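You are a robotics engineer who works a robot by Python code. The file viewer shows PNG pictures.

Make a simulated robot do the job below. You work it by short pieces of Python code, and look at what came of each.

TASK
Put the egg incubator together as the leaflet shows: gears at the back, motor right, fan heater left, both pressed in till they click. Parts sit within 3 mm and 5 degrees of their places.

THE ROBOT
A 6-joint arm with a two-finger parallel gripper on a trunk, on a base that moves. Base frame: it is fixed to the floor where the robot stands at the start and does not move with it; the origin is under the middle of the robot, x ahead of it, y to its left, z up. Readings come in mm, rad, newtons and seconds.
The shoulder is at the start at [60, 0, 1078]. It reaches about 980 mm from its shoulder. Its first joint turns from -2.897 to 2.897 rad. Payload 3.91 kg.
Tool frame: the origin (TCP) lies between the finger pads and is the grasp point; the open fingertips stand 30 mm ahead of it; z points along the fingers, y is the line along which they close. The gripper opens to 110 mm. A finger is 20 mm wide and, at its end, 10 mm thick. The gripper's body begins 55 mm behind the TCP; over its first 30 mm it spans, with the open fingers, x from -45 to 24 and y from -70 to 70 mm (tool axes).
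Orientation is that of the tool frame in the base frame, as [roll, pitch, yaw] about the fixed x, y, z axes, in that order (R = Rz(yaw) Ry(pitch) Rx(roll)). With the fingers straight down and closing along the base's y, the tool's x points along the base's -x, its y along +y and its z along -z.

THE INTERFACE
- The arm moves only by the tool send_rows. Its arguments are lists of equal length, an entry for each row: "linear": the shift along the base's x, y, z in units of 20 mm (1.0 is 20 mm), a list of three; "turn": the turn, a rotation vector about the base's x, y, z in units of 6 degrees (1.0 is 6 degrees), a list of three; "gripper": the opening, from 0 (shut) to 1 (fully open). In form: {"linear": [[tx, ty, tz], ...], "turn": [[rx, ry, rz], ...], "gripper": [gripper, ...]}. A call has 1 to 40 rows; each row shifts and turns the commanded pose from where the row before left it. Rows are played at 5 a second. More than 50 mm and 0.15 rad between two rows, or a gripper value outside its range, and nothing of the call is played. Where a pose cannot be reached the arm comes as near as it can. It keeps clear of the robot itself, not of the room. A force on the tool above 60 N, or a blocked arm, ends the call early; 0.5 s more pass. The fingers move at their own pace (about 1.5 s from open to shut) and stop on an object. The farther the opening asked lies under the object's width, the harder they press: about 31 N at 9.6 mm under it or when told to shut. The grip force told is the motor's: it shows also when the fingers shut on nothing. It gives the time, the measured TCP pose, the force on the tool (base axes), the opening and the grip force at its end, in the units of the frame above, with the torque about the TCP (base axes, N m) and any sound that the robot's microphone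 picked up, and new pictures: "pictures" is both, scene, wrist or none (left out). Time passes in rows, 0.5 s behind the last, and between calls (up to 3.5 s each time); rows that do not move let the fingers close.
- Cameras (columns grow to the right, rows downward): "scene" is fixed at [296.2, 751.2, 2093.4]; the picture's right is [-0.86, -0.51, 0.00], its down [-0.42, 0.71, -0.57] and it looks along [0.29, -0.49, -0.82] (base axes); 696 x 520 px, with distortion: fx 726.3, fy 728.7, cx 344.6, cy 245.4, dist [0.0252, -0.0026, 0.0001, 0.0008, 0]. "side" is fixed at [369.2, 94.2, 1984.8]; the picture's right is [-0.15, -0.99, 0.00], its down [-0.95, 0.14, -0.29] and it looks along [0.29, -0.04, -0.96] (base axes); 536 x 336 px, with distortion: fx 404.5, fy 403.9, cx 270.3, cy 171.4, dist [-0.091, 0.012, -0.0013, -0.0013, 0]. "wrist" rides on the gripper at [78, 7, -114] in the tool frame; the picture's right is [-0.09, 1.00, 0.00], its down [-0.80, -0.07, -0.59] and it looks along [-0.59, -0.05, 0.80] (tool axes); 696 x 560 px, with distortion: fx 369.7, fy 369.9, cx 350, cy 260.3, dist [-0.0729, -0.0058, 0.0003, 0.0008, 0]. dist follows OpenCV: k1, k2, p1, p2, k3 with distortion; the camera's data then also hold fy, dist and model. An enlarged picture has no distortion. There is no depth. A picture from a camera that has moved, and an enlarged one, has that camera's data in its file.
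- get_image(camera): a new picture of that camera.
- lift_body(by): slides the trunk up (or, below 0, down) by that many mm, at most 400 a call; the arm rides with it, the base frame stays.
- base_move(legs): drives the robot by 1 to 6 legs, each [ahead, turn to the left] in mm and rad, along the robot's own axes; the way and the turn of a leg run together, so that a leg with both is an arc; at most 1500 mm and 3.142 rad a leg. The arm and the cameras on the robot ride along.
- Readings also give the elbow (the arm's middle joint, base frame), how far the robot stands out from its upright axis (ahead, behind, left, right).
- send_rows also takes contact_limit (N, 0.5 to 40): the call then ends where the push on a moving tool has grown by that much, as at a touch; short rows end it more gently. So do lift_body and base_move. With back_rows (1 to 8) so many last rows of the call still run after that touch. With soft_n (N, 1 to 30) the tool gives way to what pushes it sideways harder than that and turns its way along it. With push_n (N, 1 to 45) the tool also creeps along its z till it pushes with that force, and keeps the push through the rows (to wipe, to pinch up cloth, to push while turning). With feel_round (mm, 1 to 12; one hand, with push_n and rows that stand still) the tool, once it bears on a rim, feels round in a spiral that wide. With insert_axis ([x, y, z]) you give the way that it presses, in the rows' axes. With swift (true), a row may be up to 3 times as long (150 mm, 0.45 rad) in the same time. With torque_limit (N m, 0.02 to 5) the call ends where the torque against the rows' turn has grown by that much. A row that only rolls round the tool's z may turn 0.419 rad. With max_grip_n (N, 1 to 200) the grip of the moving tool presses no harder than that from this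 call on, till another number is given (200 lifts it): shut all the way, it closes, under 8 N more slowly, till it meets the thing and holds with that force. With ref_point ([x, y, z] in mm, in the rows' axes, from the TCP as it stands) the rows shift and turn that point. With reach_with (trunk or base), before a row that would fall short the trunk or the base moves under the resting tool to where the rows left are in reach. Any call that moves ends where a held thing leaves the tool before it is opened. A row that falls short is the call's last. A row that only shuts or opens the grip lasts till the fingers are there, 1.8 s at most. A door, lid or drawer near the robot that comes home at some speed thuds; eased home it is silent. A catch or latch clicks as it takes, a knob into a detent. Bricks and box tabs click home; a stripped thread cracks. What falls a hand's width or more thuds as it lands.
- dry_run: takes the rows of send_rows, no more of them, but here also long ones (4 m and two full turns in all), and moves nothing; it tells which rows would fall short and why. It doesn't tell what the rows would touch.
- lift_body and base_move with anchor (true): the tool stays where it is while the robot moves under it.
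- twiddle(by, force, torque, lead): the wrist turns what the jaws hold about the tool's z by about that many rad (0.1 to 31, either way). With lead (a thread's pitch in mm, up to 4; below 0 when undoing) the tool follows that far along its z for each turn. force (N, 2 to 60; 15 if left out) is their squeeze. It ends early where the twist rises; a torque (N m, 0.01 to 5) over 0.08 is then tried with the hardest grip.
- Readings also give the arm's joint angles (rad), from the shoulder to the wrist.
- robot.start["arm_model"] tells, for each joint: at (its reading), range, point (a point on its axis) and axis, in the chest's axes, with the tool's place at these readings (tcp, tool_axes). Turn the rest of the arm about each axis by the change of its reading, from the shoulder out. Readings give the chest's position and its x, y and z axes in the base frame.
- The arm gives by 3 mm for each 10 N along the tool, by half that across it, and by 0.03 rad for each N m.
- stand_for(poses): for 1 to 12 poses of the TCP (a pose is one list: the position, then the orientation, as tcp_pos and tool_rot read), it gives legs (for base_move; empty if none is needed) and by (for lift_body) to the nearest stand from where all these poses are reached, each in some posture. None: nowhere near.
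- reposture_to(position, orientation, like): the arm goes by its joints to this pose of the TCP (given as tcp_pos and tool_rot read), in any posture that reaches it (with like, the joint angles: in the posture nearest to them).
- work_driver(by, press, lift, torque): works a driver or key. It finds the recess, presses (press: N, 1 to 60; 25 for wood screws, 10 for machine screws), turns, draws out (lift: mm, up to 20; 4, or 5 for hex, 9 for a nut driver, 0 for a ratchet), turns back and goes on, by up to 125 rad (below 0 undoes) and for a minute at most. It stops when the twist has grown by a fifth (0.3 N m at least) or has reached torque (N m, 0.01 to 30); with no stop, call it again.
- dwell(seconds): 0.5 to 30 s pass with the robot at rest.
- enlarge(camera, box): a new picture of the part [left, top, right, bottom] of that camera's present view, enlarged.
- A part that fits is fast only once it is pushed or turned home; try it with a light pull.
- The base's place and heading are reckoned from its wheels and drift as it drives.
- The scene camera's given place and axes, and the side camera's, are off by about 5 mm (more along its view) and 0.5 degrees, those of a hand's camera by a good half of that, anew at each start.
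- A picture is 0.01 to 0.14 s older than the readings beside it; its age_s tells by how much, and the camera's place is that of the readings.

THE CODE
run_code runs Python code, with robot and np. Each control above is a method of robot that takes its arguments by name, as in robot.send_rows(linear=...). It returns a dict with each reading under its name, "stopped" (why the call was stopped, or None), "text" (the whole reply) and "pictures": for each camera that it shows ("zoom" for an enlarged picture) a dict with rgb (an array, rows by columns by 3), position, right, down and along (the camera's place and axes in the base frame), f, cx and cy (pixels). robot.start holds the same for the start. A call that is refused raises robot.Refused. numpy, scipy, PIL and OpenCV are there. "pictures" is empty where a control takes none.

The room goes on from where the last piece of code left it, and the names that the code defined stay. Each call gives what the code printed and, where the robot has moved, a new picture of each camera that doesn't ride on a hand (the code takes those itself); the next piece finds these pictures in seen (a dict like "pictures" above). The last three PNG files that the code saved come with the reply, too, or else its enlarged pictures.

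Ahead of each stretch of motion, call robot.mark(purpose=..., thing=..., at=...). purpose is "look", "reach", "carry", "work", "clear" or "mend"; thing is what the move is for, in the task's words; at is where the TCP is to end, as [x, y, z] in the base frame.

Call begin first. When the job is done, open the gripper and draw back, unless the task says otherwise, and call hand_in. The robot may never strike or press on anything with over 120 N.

Request:
begin()

```text
The code runs in /workdir/runs/start0.
t: 0.0
tcp_pos: [383.1, -192.6, 1177.6]
tool_rot: [3.141, -0.001, 3.141]
wrist_force: [-0.6, -1.1, -0.3]
ft_torque: [0.01, 0.02, -0.04]
gripper_width: 110.3
finger_force: 0.0
joint angles: [0.538, -0.051, 0.0, 1.986, 0.0, 1.206, -0.538]
elbow: [75.5, -9.3, 1478.5]
trunk travel left (down, up): [-503.0, 107.0]
robot x, y, heading: [1.2, -3.2, 0.003]
stands out: [437.0, 260.0, 263.0, 263.0]
chest position: [0.6, 0.2, 1077.1]
chest axes: [[1.0, 0.0, 0.0], [0.0, 1.0, 0.0], [0.0, 0.0, 1.0]]
at 0 s; pictures: scene, side
```

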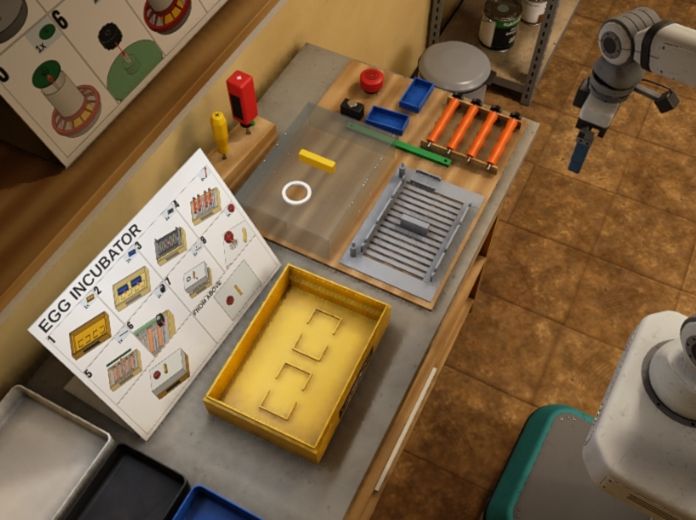

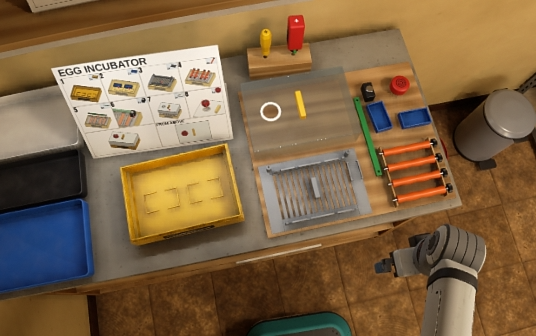

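```python
from PIL import Image
print(robot.start.keys())
print(robot.start['arm_model'])
r=robot.enlarge(camera='scene',box=[20,140,290,440])
print(r['text'])
r=robot.enlarge(camera='side',box=[45,35,245,165])
print(r['text'])
```

```text
dict_keys(['stopped', 'text', 't', 'tcp_pos', 'tool_rot', 'wrist_force', 'ft_torque', 'gripper_width', 'finger_force', 'joint angles', 'elbow', 'trunk travel left (down, up)', 'robot x, y, heading', 'stands out', 'chest position', 'chest axes', 'pictures', 'arm_model'])
{'at': [0.53843, -0.05044, 0.0, 1.98618, 0.0, 1.20585, -0.53826], 'range': [[-2.86234, 2.86234], [-1.46608, 2.05949], [0.0, 0.0], [0.03491, 2.56563], [-2.86234, 2.86234], [-2.00713, 2.00713], [-3.00197, 3.00197]], 'point': [[60.0, 0.0, -159.8], [60.0, 0.0, 0.2], [54.8, 3.1, 120.0], [75.0, -9.0, 401.6], [181.6, -72.6, 394.6], [383.4, -193.2, 304.9], [383.4, -193.2, 234.9]], 'axis': [[0.0, 0.0, -1.0], [0.5127, 0.8585, 0.0], [0.0, 0.0, 0.0], [0.5127, 0.8585, 0.0], [0.802, -0.479, -0.3568], [0.5127, 0.8586, 0.0], [0.0, -0.0001, -1.0]], 'slides': [False, False, False, False, False, False, False], 'tcp': [383.4, -193.2, 99.9], 'tool_axes': [[-1.0, 0.0001, 0.0], [0.0001, 1.0, -0.0001], [0.0, -0.0001, -1.0]]}
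1.73 times; it has an f, cx and cy of its own
2.45 times; it has an f, cx and cy of its own
at 0 s; pictures: 002_zoom.png, 003_zoom.png
```

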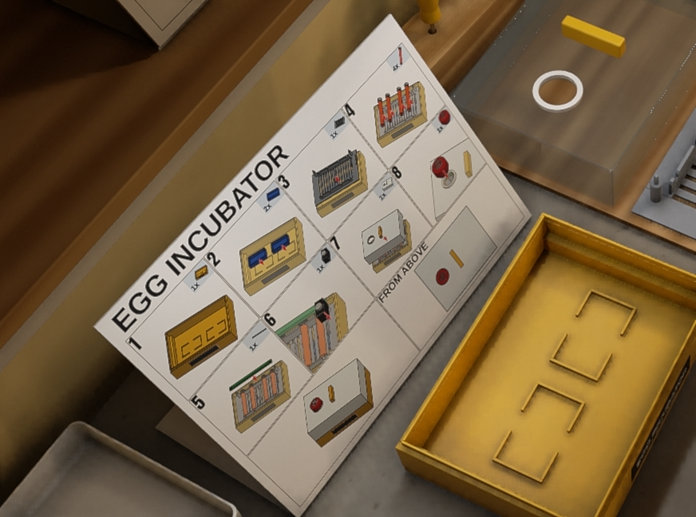

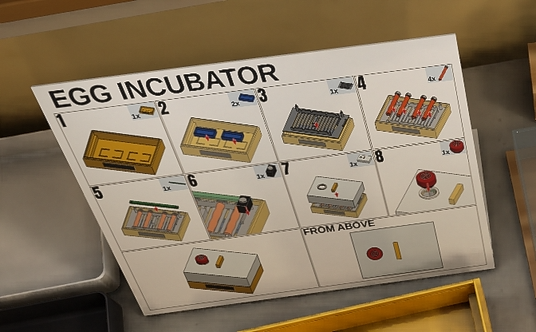

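```python
def zoom(cam,box):
    r=robot.enlarge(camera=cam,box=[int(b) for b in box])
    return r['pictures']['zoom']
def tile(ims,name,cols=2):
    h=max(i.shape[0] for i in ims); w=max(i.shape[1] for i in ims)
    rows=(len(ims)+cols-1)//cols
    out=np.zeros((rows*h,cols*w,3),np.uint8)
    for k,i in enumerate(ims):
        out[(k//cols)*h:(k//cols)*h+i.shape[0],(k%cols)*w:(k%cols)*w+i.shape[1]]=i
    Image.fromarray(out).save(name)
cs=[(88,90),(123,84),(162,78),(201,72),(100,117),(130,113),(169,108),(208,102)]
ims=[zoom('side',[x-30,y-19,x+30,y+19])['rgb'] for x,y in cs]
tile(ims[:4],'a.png');tile(ims[4:],'b.png')
print(ims[0].shape)
```

```text
(332, 536, 3)
at 0 s; pictures: a.png, b.png
```

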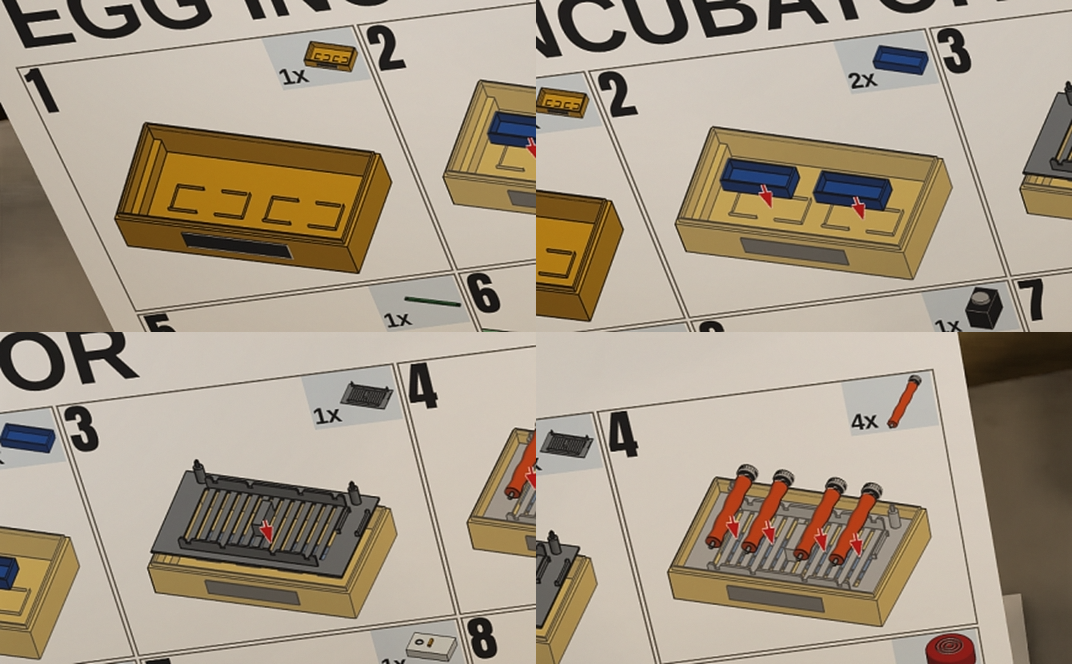

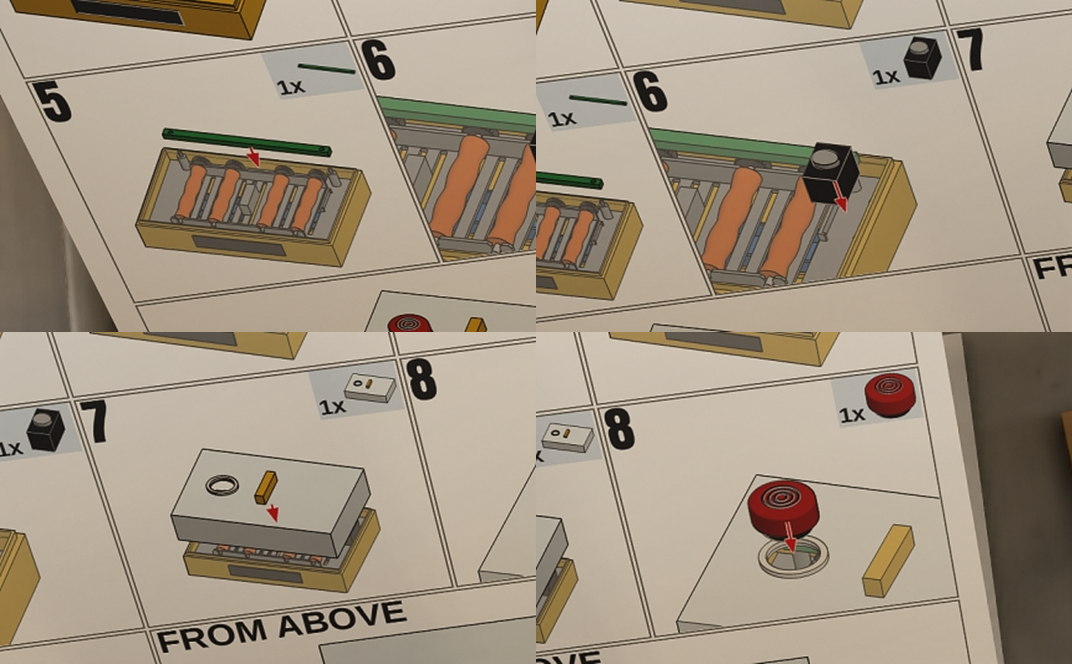

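```python
ims=[zoom('side',b)['rgb'] for b in ([250,145,380,240],[345,65,445,140],[370,130,470,215],[110,135,260,250])]
tile(ims,'a.png')
ims=[zoom('scene',b)['rgb'] for b in ([330,155,500,310],[330,55,450,150],[410,85,530,180],[195,255,400,470])]
tile(ims,'b.png')
ims=[zoom('side',[235,60,365,170])['rgb'],zoom('scene',[230,95,400,260])['rgb'],zoom('side',[95,115,235,160])['rgb'],zoom('scene',[335,110,460,175])['rgb']]
tile(ims,'c.png')
```

```text
at 0 s; pictures: a.png, b.png, c.png
```

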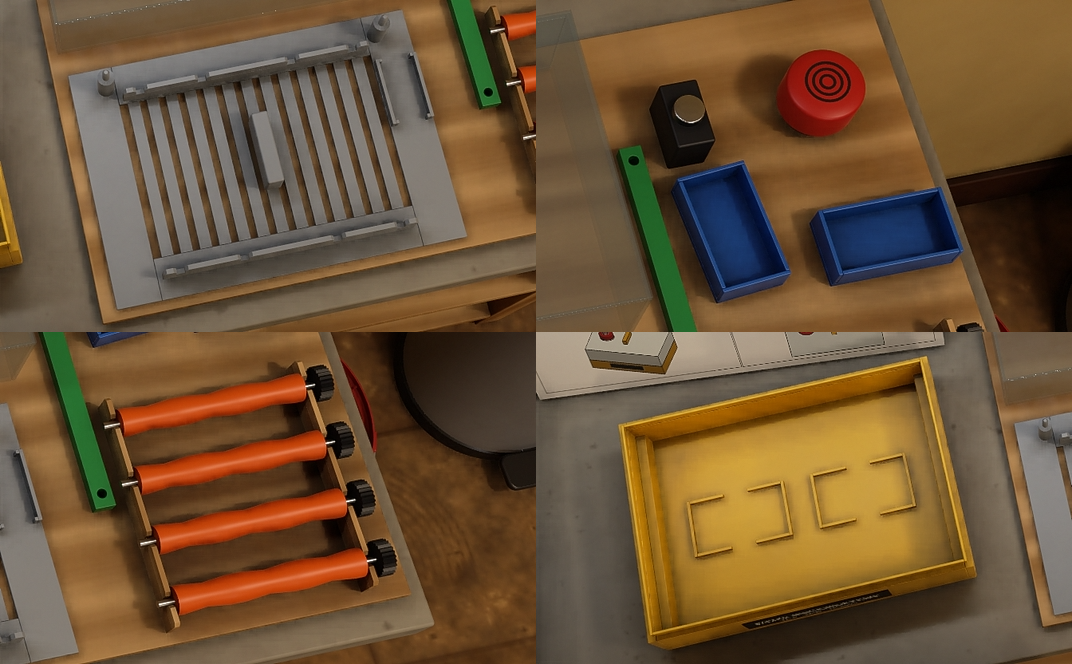

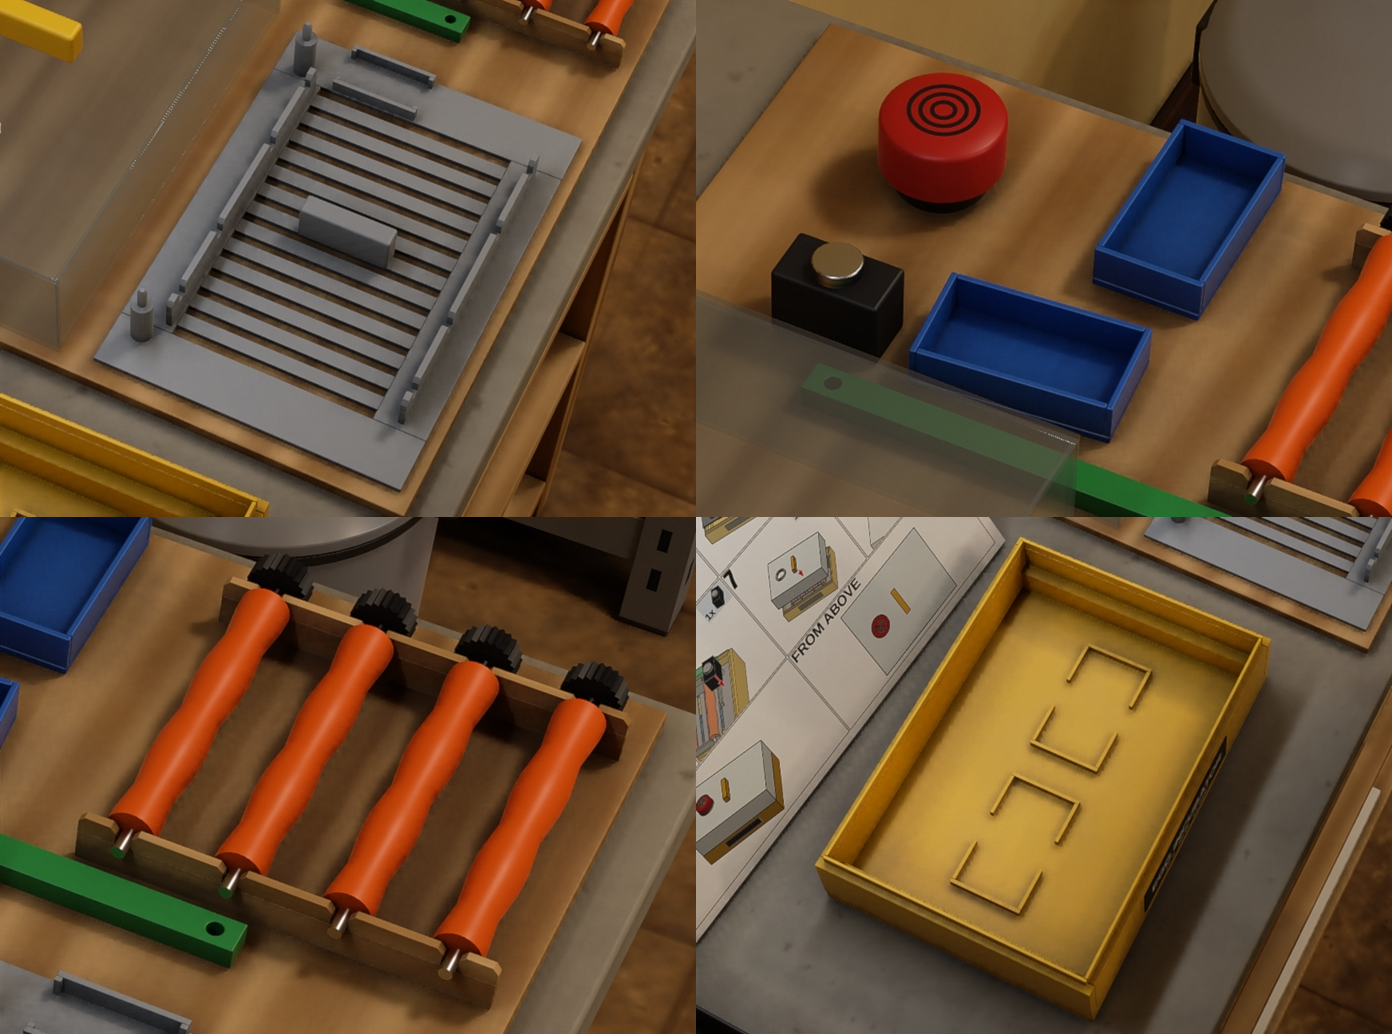

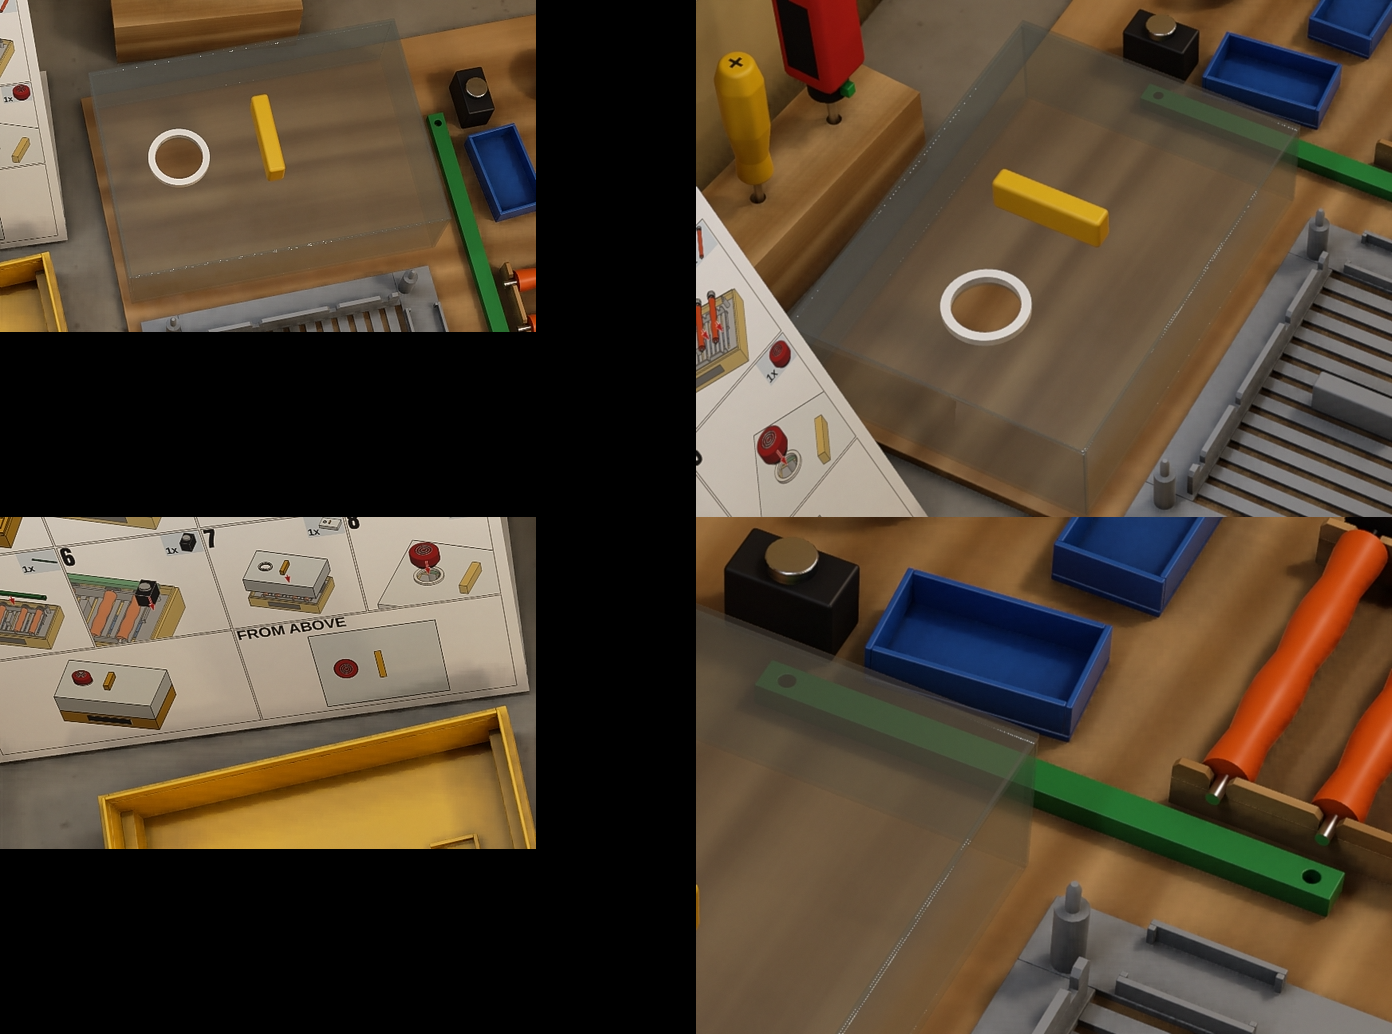

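```python
z=zoom('scene',[330,155,500,310])
print({k:(v if k!='rgb' else v.shape) for k,v in z.items()})
for k,p in robot.start['pictures'].items(): print(k,{k:(v if k!='rgb' else v.shape) for k,v in p.items()})
r=robot.get_image(camera='wrist')
print(r['text'], r.keys())
w=r['pictures']['wrist']
print({k:(v if k!='rgb' else v.shape) for k,v in w.items()})
Image.fromarray(w['rgb']).save('w.png')
```

```text
{'position': array([ 296.2,  751.2, 2093.4]), 'right': array([-0.8575, -0.5144,  0.    ]), 'down': array([-0.4234,  0.7059, -0.5678]), 'along': array([ 0.2921, -0.4869, -0.8232]), 'f': 2432.4, 'cx': 112.6, 'cy': 301.4, 'age_s': 0.125, 'rgb': (517, 696, 3)}
scene {'position': array([ 296.2,  751.2, 2093.4]), 'right': array([-0.8575, -0.5144,  0.    ]), 'down': array([-0.4234,  0.7059, -0.5678]), 'along': array([ 0.2921, -0.4869, -0.8232]), 'f': 726.3, 'cx': 344.6, 'cy': 245.4, 'fy': 728.7, 'dist': array([ 0.0252, -0.0026,  0.0001,  0.0008,  0.    ]), 'model': 'radial', 'age_s': 0.125, 'rgb': (520, 696, 3)}
wrist {'position': array([ 305.1, -184.8, 1290.8]), 'right': array([8.850e-02, 9.961e-01, 1.000e-04]), 'down': array([ 0.8011, -0.0713,  0.5943]), 'along': array([ 0.5919, -0.0525, -0.8042]), 'f': 369.7, 'cx': 350.0, 'cy': 260.3, 'fy': 369.9, 'dist': array([-0.0729, -0.0058,  0.0003,  0.0008,  0.    ]), 'model': 'radial', 'age_s': 0.027, 'rgb': (560, 696, 3)}
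side {'position': array([ 369.2,   94.2, 1984.8]), 'right': array([-0.1466, -0.9892,  0.    ]), 'down': array([-0.9464,  0.1403, -0.2909]), 'along': array([ 0.2878, -0.0427, -0.9568]), 'f': 404.5, 'cx': 270.3, 'cy': 171.4, 'fy': 403.9, 'dist': array([-0.091 ,  0.012 , -0.0013, -0.0013,  0.    ]), 'model': 'radial', 'age_s': 0.12, 'rgb': (336, 536, 3)}
taken dict_keys(['stopped', 'text', 'taken', 'pictures'])
{'position': array([ 305.1, -184.8, 1290.8]), 'right': array([8.850e-02, 9.961e-01, 1.000e-04]), 'down': array([ 0.8011, -0.0713,  0.5943]), 'along': array([ 0.5919, -0.0525, -0.8042]), 'f': 369.7, 'cx': 350.0, 'cy': 260.3, 'fy': 369.9, 'dist': array([-0.0729, -0.0058,  0.0003,  0.0008,  0.    ]), 'model': 'radial', 'age_s': 0.027, 'rgb': (560, 696, 3)}
at 0 s; pictures: w.png
```

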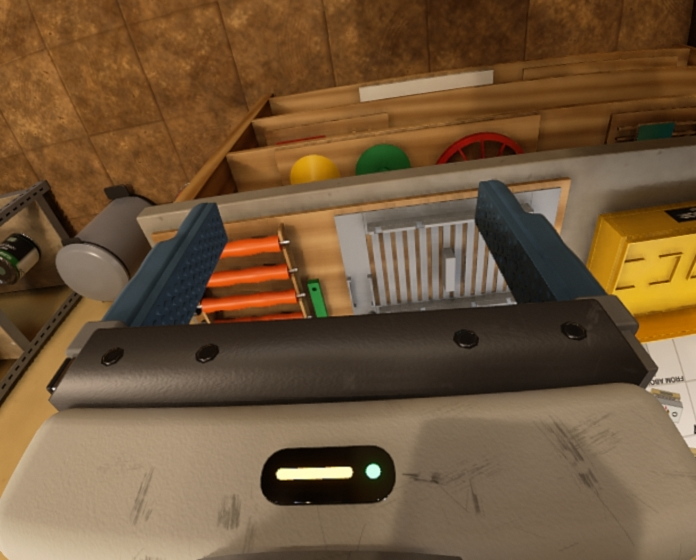

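```python
import cv2, time
from scipy.spatial.transform import Rotation as Rot
from scipy.optimize import least_squares
def Rm(p):
    R=np.array([p['right'],p['down'],p['along']],float)
    u,s,vt=np.linalg.svd(R); return u@vt
def proj(p,P):
    P=np.asarray(P,float); q=(P-p['position'])@Rm(p).T
    x=q[...,0]/q[...,2]; y=q[...,1]/q[...,2]
    if 'dist' in p:
        k1,k2,p1,p2,k3=p['dist']; r2=x*x+y*y; s=1+k1*r2+k2*r2*r2+k3*r2**3
        x,y=x*s+2*p1*x*y+p2*(r2+2*x*x), y*s+p1*(r2+2*y*y)+2*p2*x*y
    return np.stack([p['f']*x+p['cx'],p.get('fy',p['f'])*y+p['cy']],-1)
def ray(p,u,v):
    K=np.array([[p['f'],0,p['cx']],[0,p.get('fy',p['f']),p['cy']],[0,0,1]])
    xy=cv2.undistortPoints(np.array([[[u,v]]],float),K,np.array(p.get('dist',np.zeros(5)),float))[0,0]
    d=Rm(p).T@np.array([xy[0],xy[1],1]); return np.array(p['position'],float),d/np.linalg.norm(d)
def onz(p,u,v,z):
    o,d=ray(p,u,v); return o+d*(z-o[2])/d[2]
def tri(obs):
    A=np.zeros((3,3));b=np.zeros(3);rs=[ray(*o) for o in obs]
    for o,d in rs:
        M=np.eye(3)-np.outer(d,d);A+=M;b+=M@o
    P=np.linalg.solve(A,b)
    return P,[float(np.linalg.norm(np.cross(P-o,d))) for o,d in rs]
def mosaic(cam,box,mag=6):
    base=robot.get_image(camera=cam)['pictures'][cam]
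    H,W=base['rgb'].shape[:2]; tw,th=int(W/mag),int(H/mag)
    tiles=[]
    nx=max(1,int(np.ceil((box[2]-box[0]-tw)/(tw*0.85)))+1); ny=max(1,int(np.ceil((box[3]-box[1]-th)/(th*0.85)))+1)
    for y in np.linspace(box[1],max(box[1],box[3]-th),ny):
        for x in np.linspace(box[0],max(box[0],box[2]-tw),nx):
            x=int(min(max(x,0),W-tw));y=int(min(max(y,0),H-th))
            tiles.append(zoom(cam,[x,y,x+tw,y+th]))
    F=base['f']*mag
    ex=np.array([[(-t['cx'])/t['f'],(-t['cy'])/t['f'],(t['rgb'].shape[1]-t['cx'])/t['f'],(t['rgb'].shape[0]-t['cy'])/t['f']] for t in tiles])
    x0,y0=ex[:,0].min(),ex[:,1].min(); x1,y1=ex[:,2].max(),ex[:,3].max()
    w,h=int((x1-x0)*F),int((y1-y0)*F); cx,cy=-x0*F,-y0*F
    acc=np.zeros((h,w,3),np.float32); wt=np.zeros((h,w),np.float32)
    for t in tiles:
        s=F/t['f']; M=np.array([[s,0,cx-s*t['cx']],[0,s,cy-s*t['cy']]])
        hh,ww=t['rgb'].shape[:2]
        m=np.minimum.outer(np.minimum(np.arange(hh),np.arange(hh)[::-1]),np.minimum(np.arange(ww),np.arange(ww)[::-1])).astype(np.float32)
        m=cv2.warpAffine(m,M,(w,h)); acc+=cv2.warpAffine(t['rgb'].astype(np.float32),M,(w,h),flags=cv2.INTER_CUBIC)*m[...,None]; wt+=m
    out={k:tiles[0][k] for k in('position','right','down','along')}
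    out.update(f=F,cx=cx,cy=cy,rgb=np.clip(acc/np.maximum(wt,1e-6)[...,None],0,255).astype(np.uint8))
    return out
t=time.time()
S0=mosaic('scene',[190,45,545,470]); print(time.time()-t)
D0=mosaic('side',[110,55,470,255]); print(time.time()-t)
print(S0['rgb'].shape,D0['rgb'].shape)
Image.fromarray(S0['rgb']).save('S0.png');Image.fromarray(D0['rgb']).save('D0.png')
```

```text
15.353641748428345
24.733178853988647
(2540, 2126, 3) (1238, 2227, 3)
at 0 s; pictures: none, as the robot has not moved
```

View /workdir/runs/start0/D0.png

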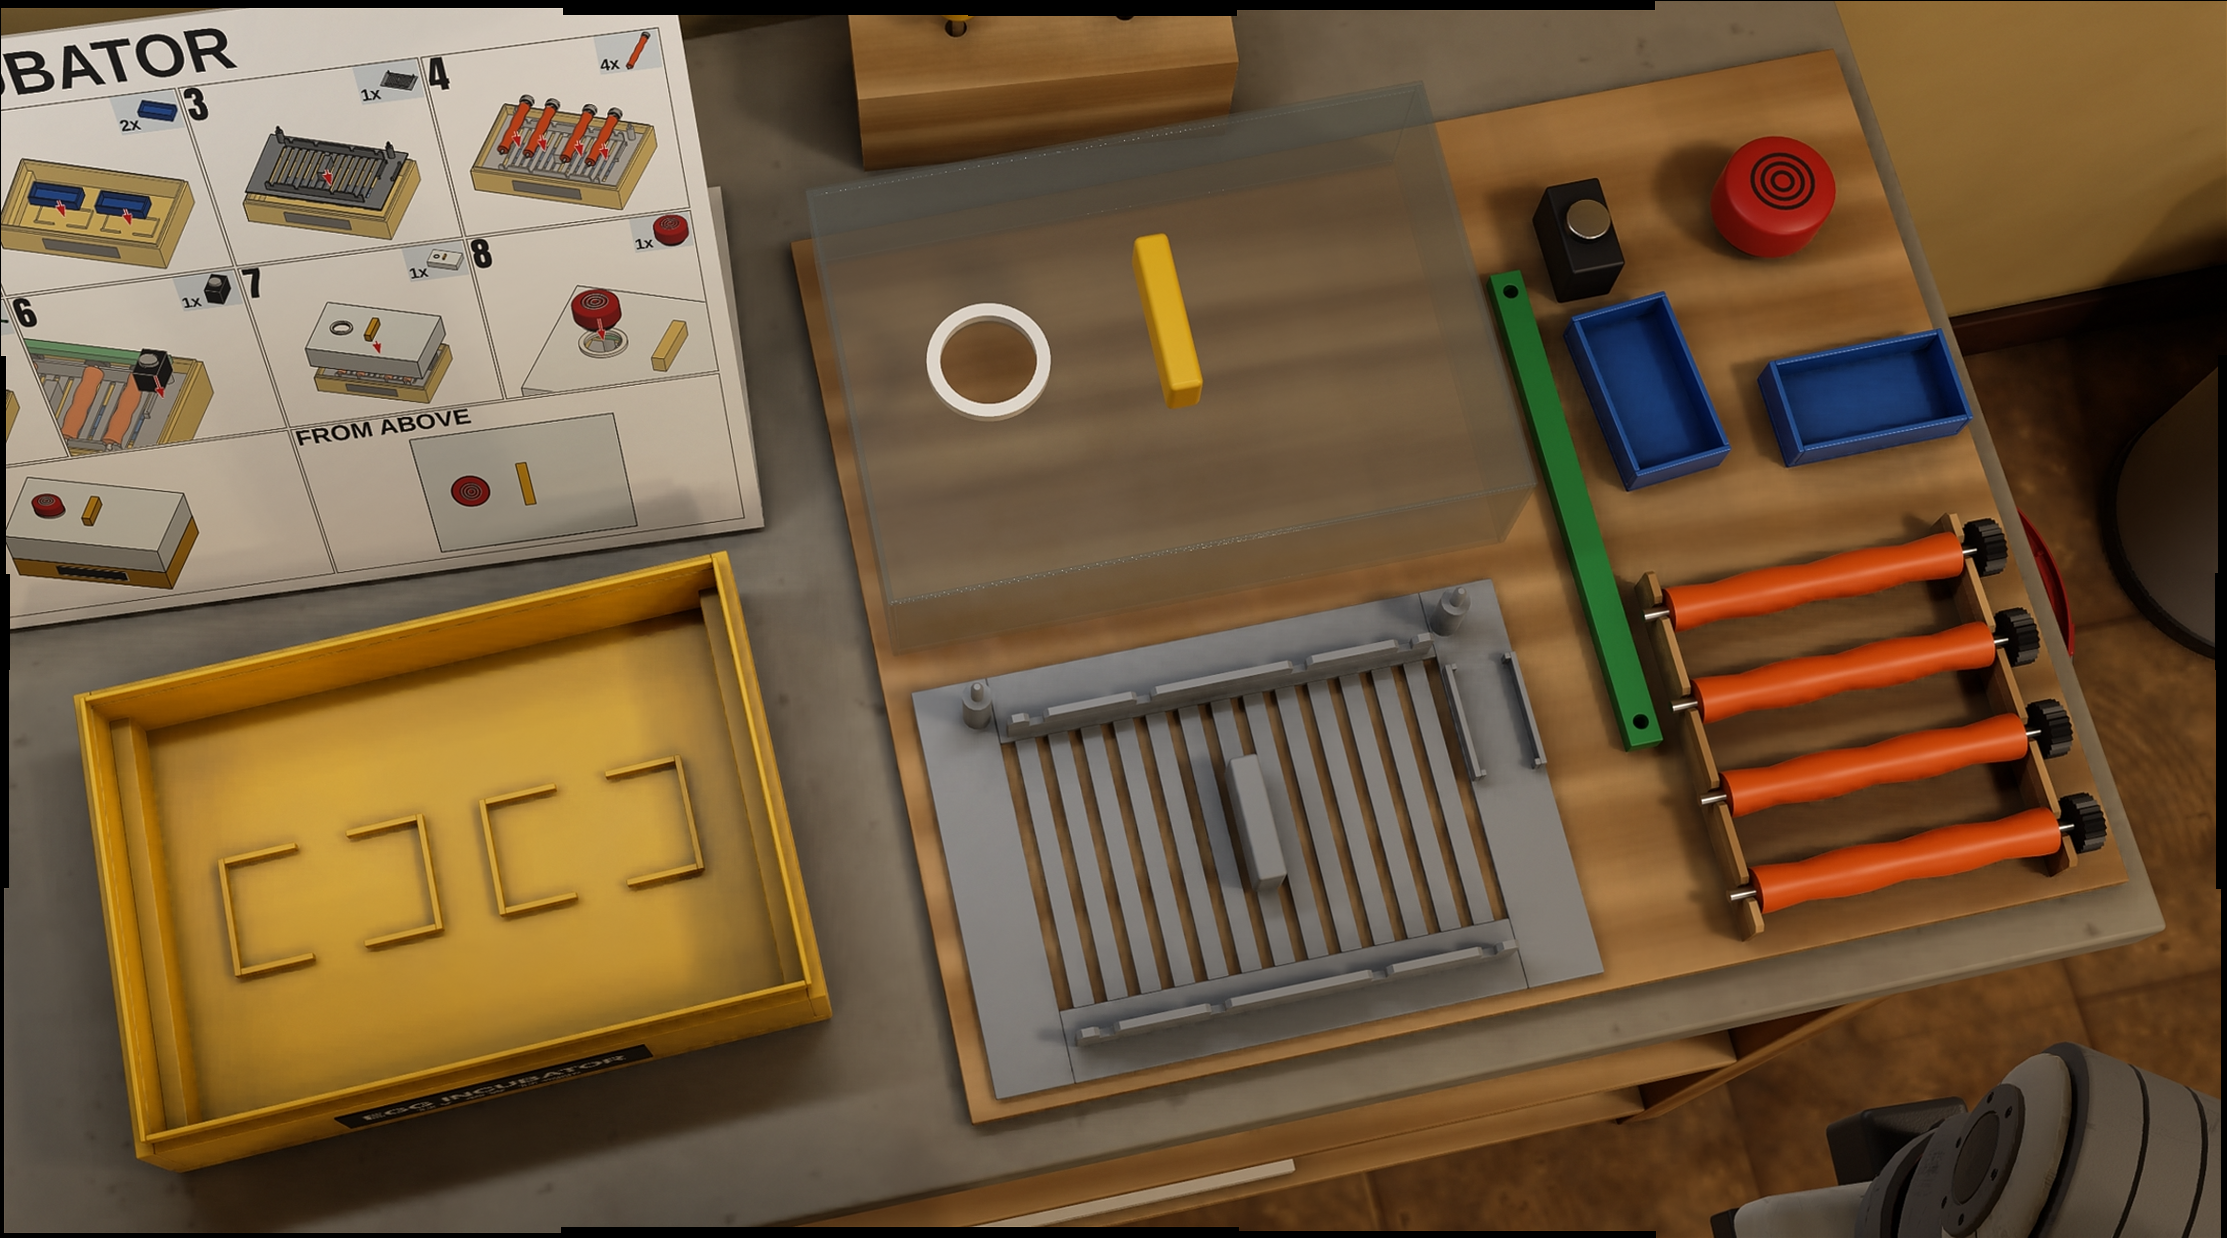

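View /workdir/runs/start0/S0.png

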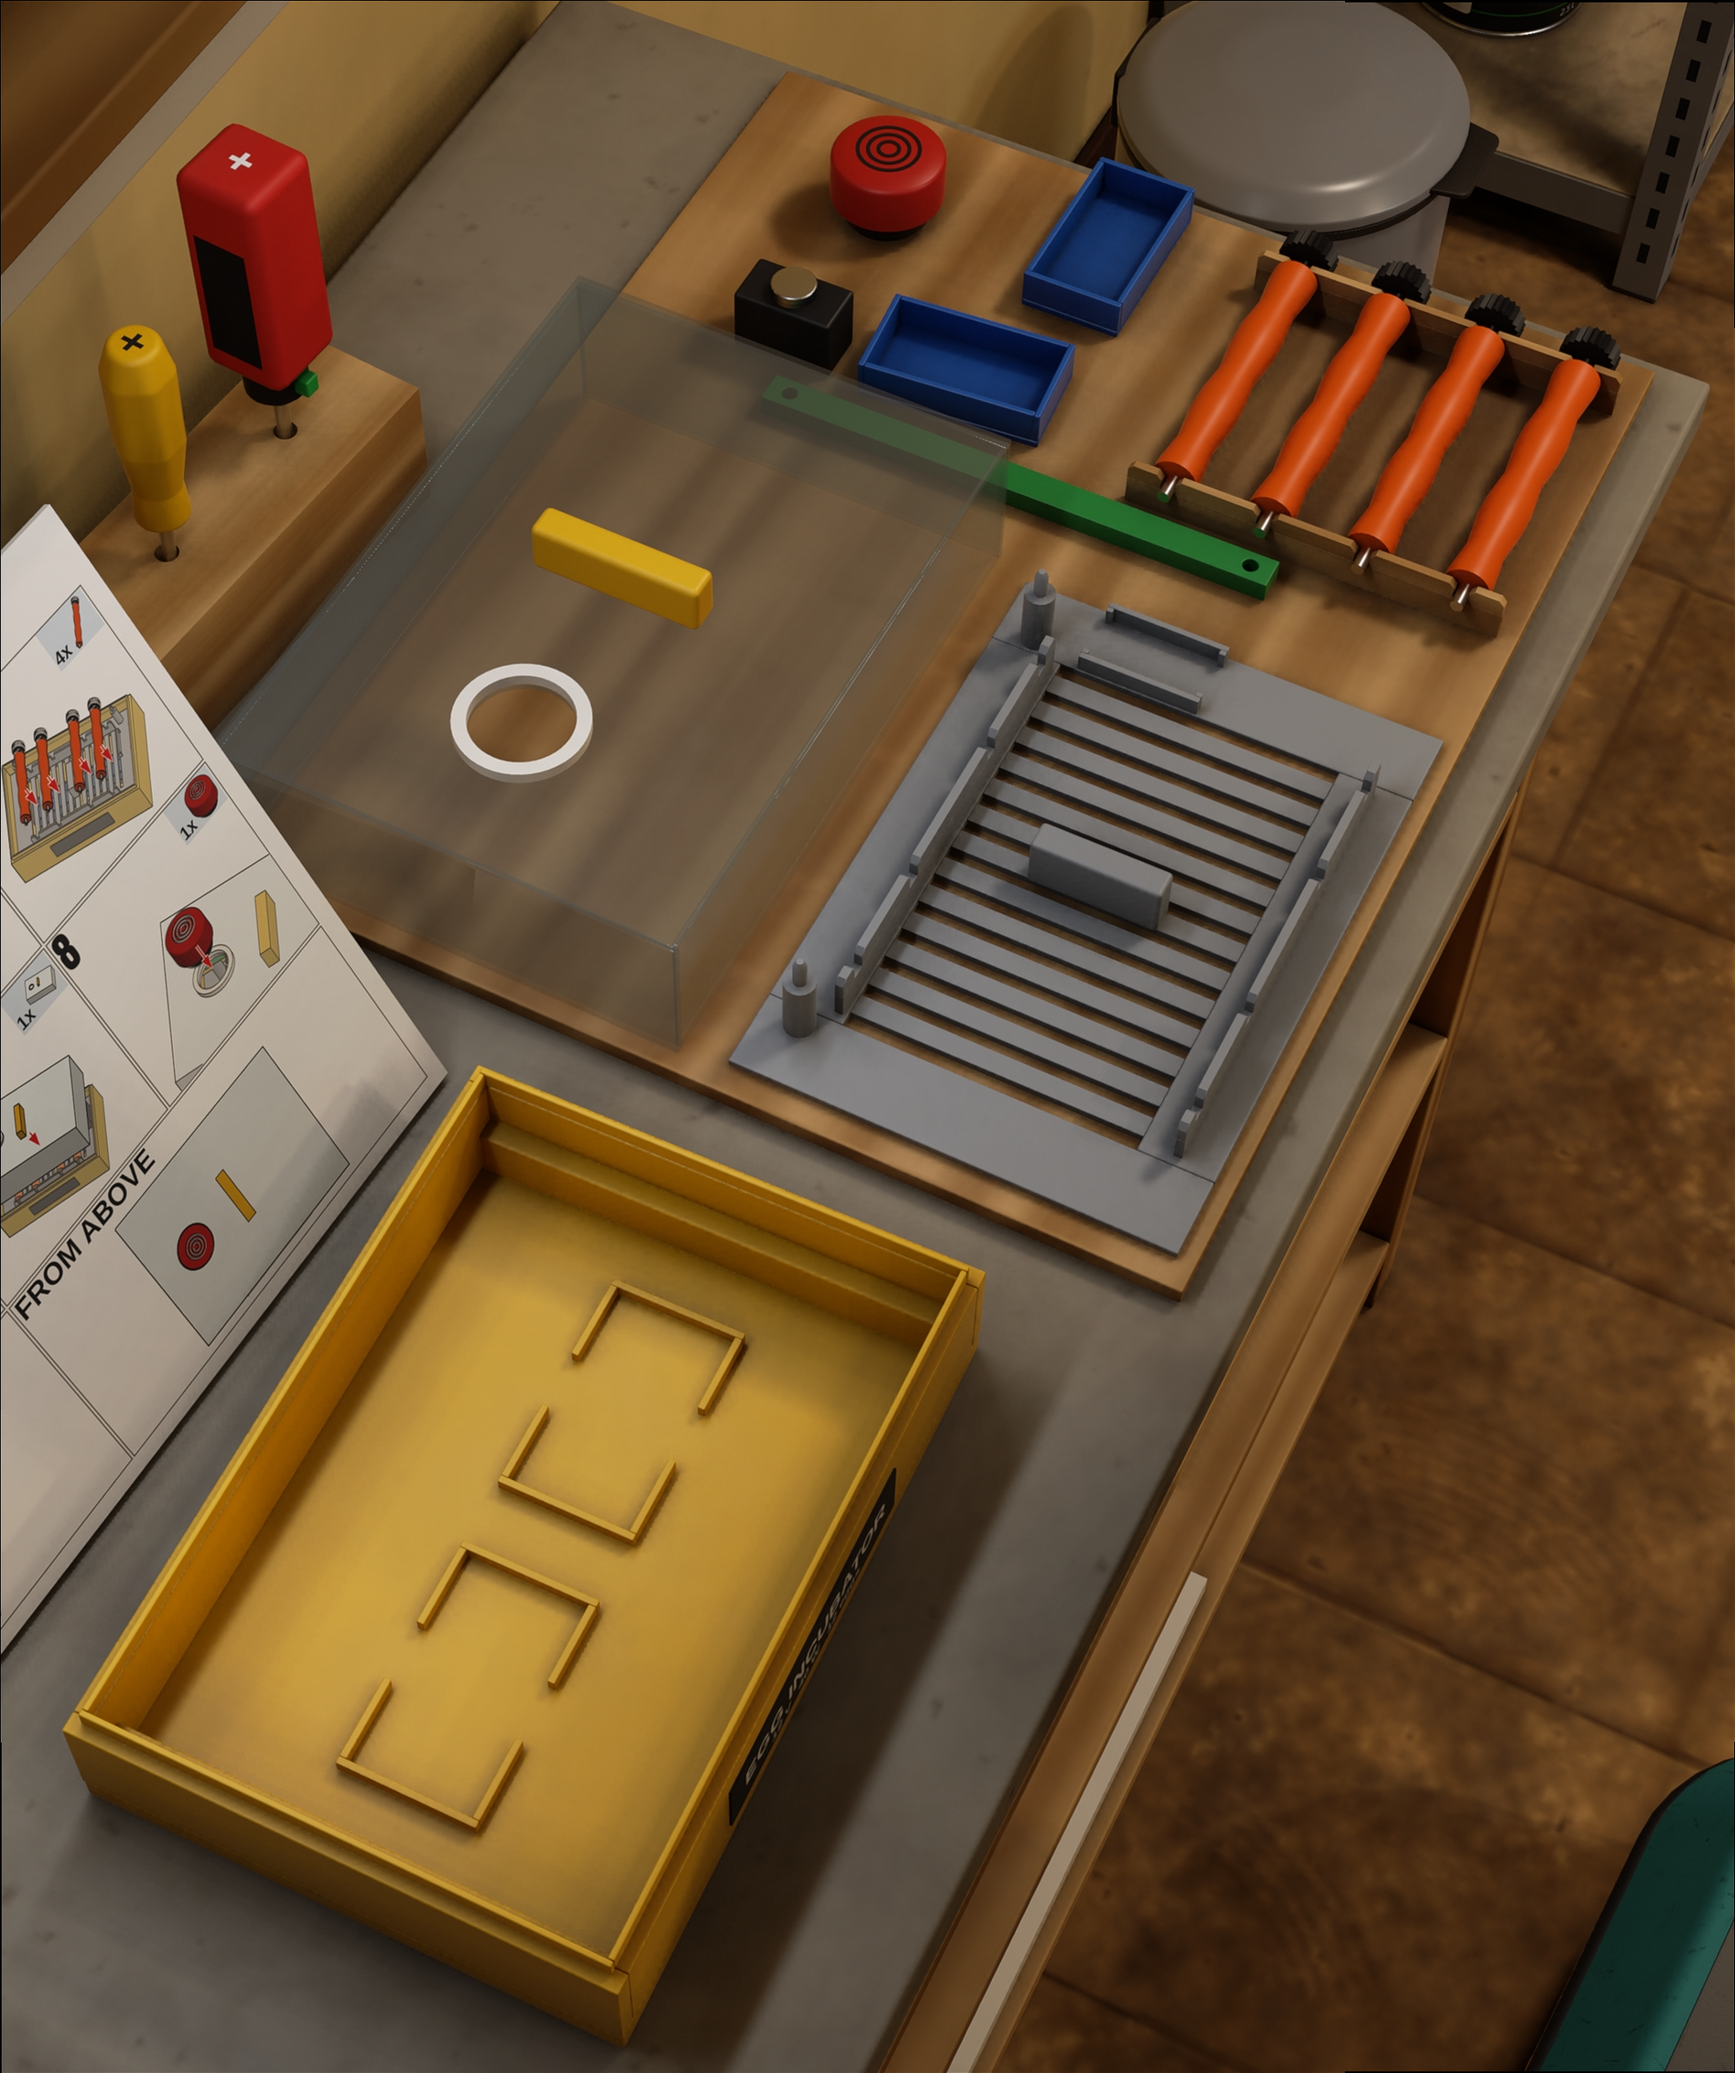

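```python
k=2126/1758
F={'fan':((1782,181),(900,150)),'motor':((1588,218),(804,287)),'hfar':((1510,291),(800,398)),'hnear':((1640,721),(1266,573)),
'ring':((988,359),(528,728)),'gBL':((912,692),(739,1075)),'gFL':((997,1098),(1193,1268)),'gFR':((1603,971),(1461,750)),
'bFL':((973,1122),(1197,1308)),'bFR':((2127,880),(1675,376)),'bBR':((1833,49),(797,72)),
'k1':((219,859),(340,1783)),'k2':((236,976),(484,1851)),'k3':((422,814),(469,1564)),'k4':((443,931),(607,1623)),
'k5':((479,800),(504,1500)),'k6':((501,915),(642,1560)),'k7':((680,756),(622,1297)),'k8':((704,869),(755,1352)),
'rimBL':((82,696),(78,1735)),'rimFL':((144,1141),(624,1991)),'rimFR':((809,986),(982,1286)),'rimBR':((717,555),(487,1085)),
'pinL':((977,685),(811,974)),'pinR':((1462,590),(1055,580)),
't1a':((1564,320),(870,364)),'t1b':((1664,292),(909,298)),'t1c':((1731,447),(1089,348)),'t1d':((1630,477),(1053,420)),
't2a':((1770,362),(1037,276)),'t2b':((1941,329),(1116,160)),'t2c':((1972,417),(1210,193)),'t2d':((1799,453),(1134,309)),
'lidFL':((888,603),(684,960)),'lidFR':((1536,483),(1022,451)),'lidBR':((1422,82),(586,281))}
for n,(d,s) in F.items():
    P,e=tri([(D0,*d),(S0,s[0]*k,s[1]*k)]); print(n,P.round(1),np.round(e,1))
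GS=mosaic('scene',[540,70,690,180]); GD=mosaic('side',[365,235,455,291])
W0=mosaic('wrist',[100,150,696,400],mag=3)
Image.fromarray(GS['rgb']).save('a.png');Image.fromarray(GD['rgb']).resize((GD['rgb'].shape[1]*2,GD['rgb'].shape[0]*2),Image.BICUBIC).save('b.png');Image.fromarray(W0['rgb']).save('c.png')
print(W0['rgb'].shape)
```

```text
fan [ 899.2 -374.6  934.3] [0.1 0.1]
motor [ 894.9 -278.6  929.9] [0.8 0.8]
hfar [ 875.1 -241.7  901.8] [0.9 0.9]
hnear [ 647.7 -255.1  903.2] [1.9 1.9]
ring [846.3  22.5 964.7] [1.5 1.5]
gBL [715.7  78.  887.2] [2.8 2.8]
gFL [518.8  66.5 890.9] [3.2 3.2]
gFR [ 535.3 -214.1  896.6] [2.5 2.5]
bFL [510.4  78.7 885.9] [3.3 3.3]
bFR [ 541.5 -459.5  900.6] [1.8 1.8]
bBR [ 991.8 -438.1  891.4] [0.4 0.4]
k1 [681.4 406.9 889. ] [3.1 3.1]
k2 [624.4 402.  889.9] [3.7 3.7]
k3 [689.7 312.4 887.5] [3.1 3.1]
k4 [632.7 307.  889.4] [2.6 2.6]
k5 [691.9 285.1 890. ] [2.9 2.9]
k6 [635.4 279.7 890.5] [3.2 3.2]
k7 [699.8 190.  890.5] [2.4 2.4]
k8 [643.6 184.9 891.6] [2.6 2.6]
rimBL [754.  451.5 933.6] [3. 3.]
rimFL [546.7 431.9 936.5] [4.4 4.4]
rimFR [572.4 141.5 940.7] [2.8 2.8]
rimBR [779.3 158.6 935.5] [2.6 2.6]
pinL [699.8  49.  933.9] [2.7 2.7]
pinR [ 712.7 -177.6  936.5] [1.8 1.8]
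t1a [ 847.3 -257.7  923.2] [0.1 0.1]
t1b [ 858.8 -312.7  912.4] [0.7 0.7]
t1c [ 772.5 -324.7  915.2] [1.3 1.3]
t1d [ 762.4 -271.4  921.6] [1. 1.]
t2a [ 814.7 -354.6  913.2] [0.5 0.5]
t2b [ 818.8 -439.9  915. ] [0.6 0.6]
t2c [ 770.7 -442.2  915.8] [1. 1.]
t2d [ 765.  -355.5  916.6] [0.5 0.5]
lidFL [735.9  84.  959.5] [2.5 2.5]
lidFR [ 750.6 -215.1  960.4] [1.7 1.7]
lidBR [ 963.1 -204.9  960.5] [0.2 0.2]
(861, 1942, 3)
at 0 s; pictures: a.png, b.png, c.png
```

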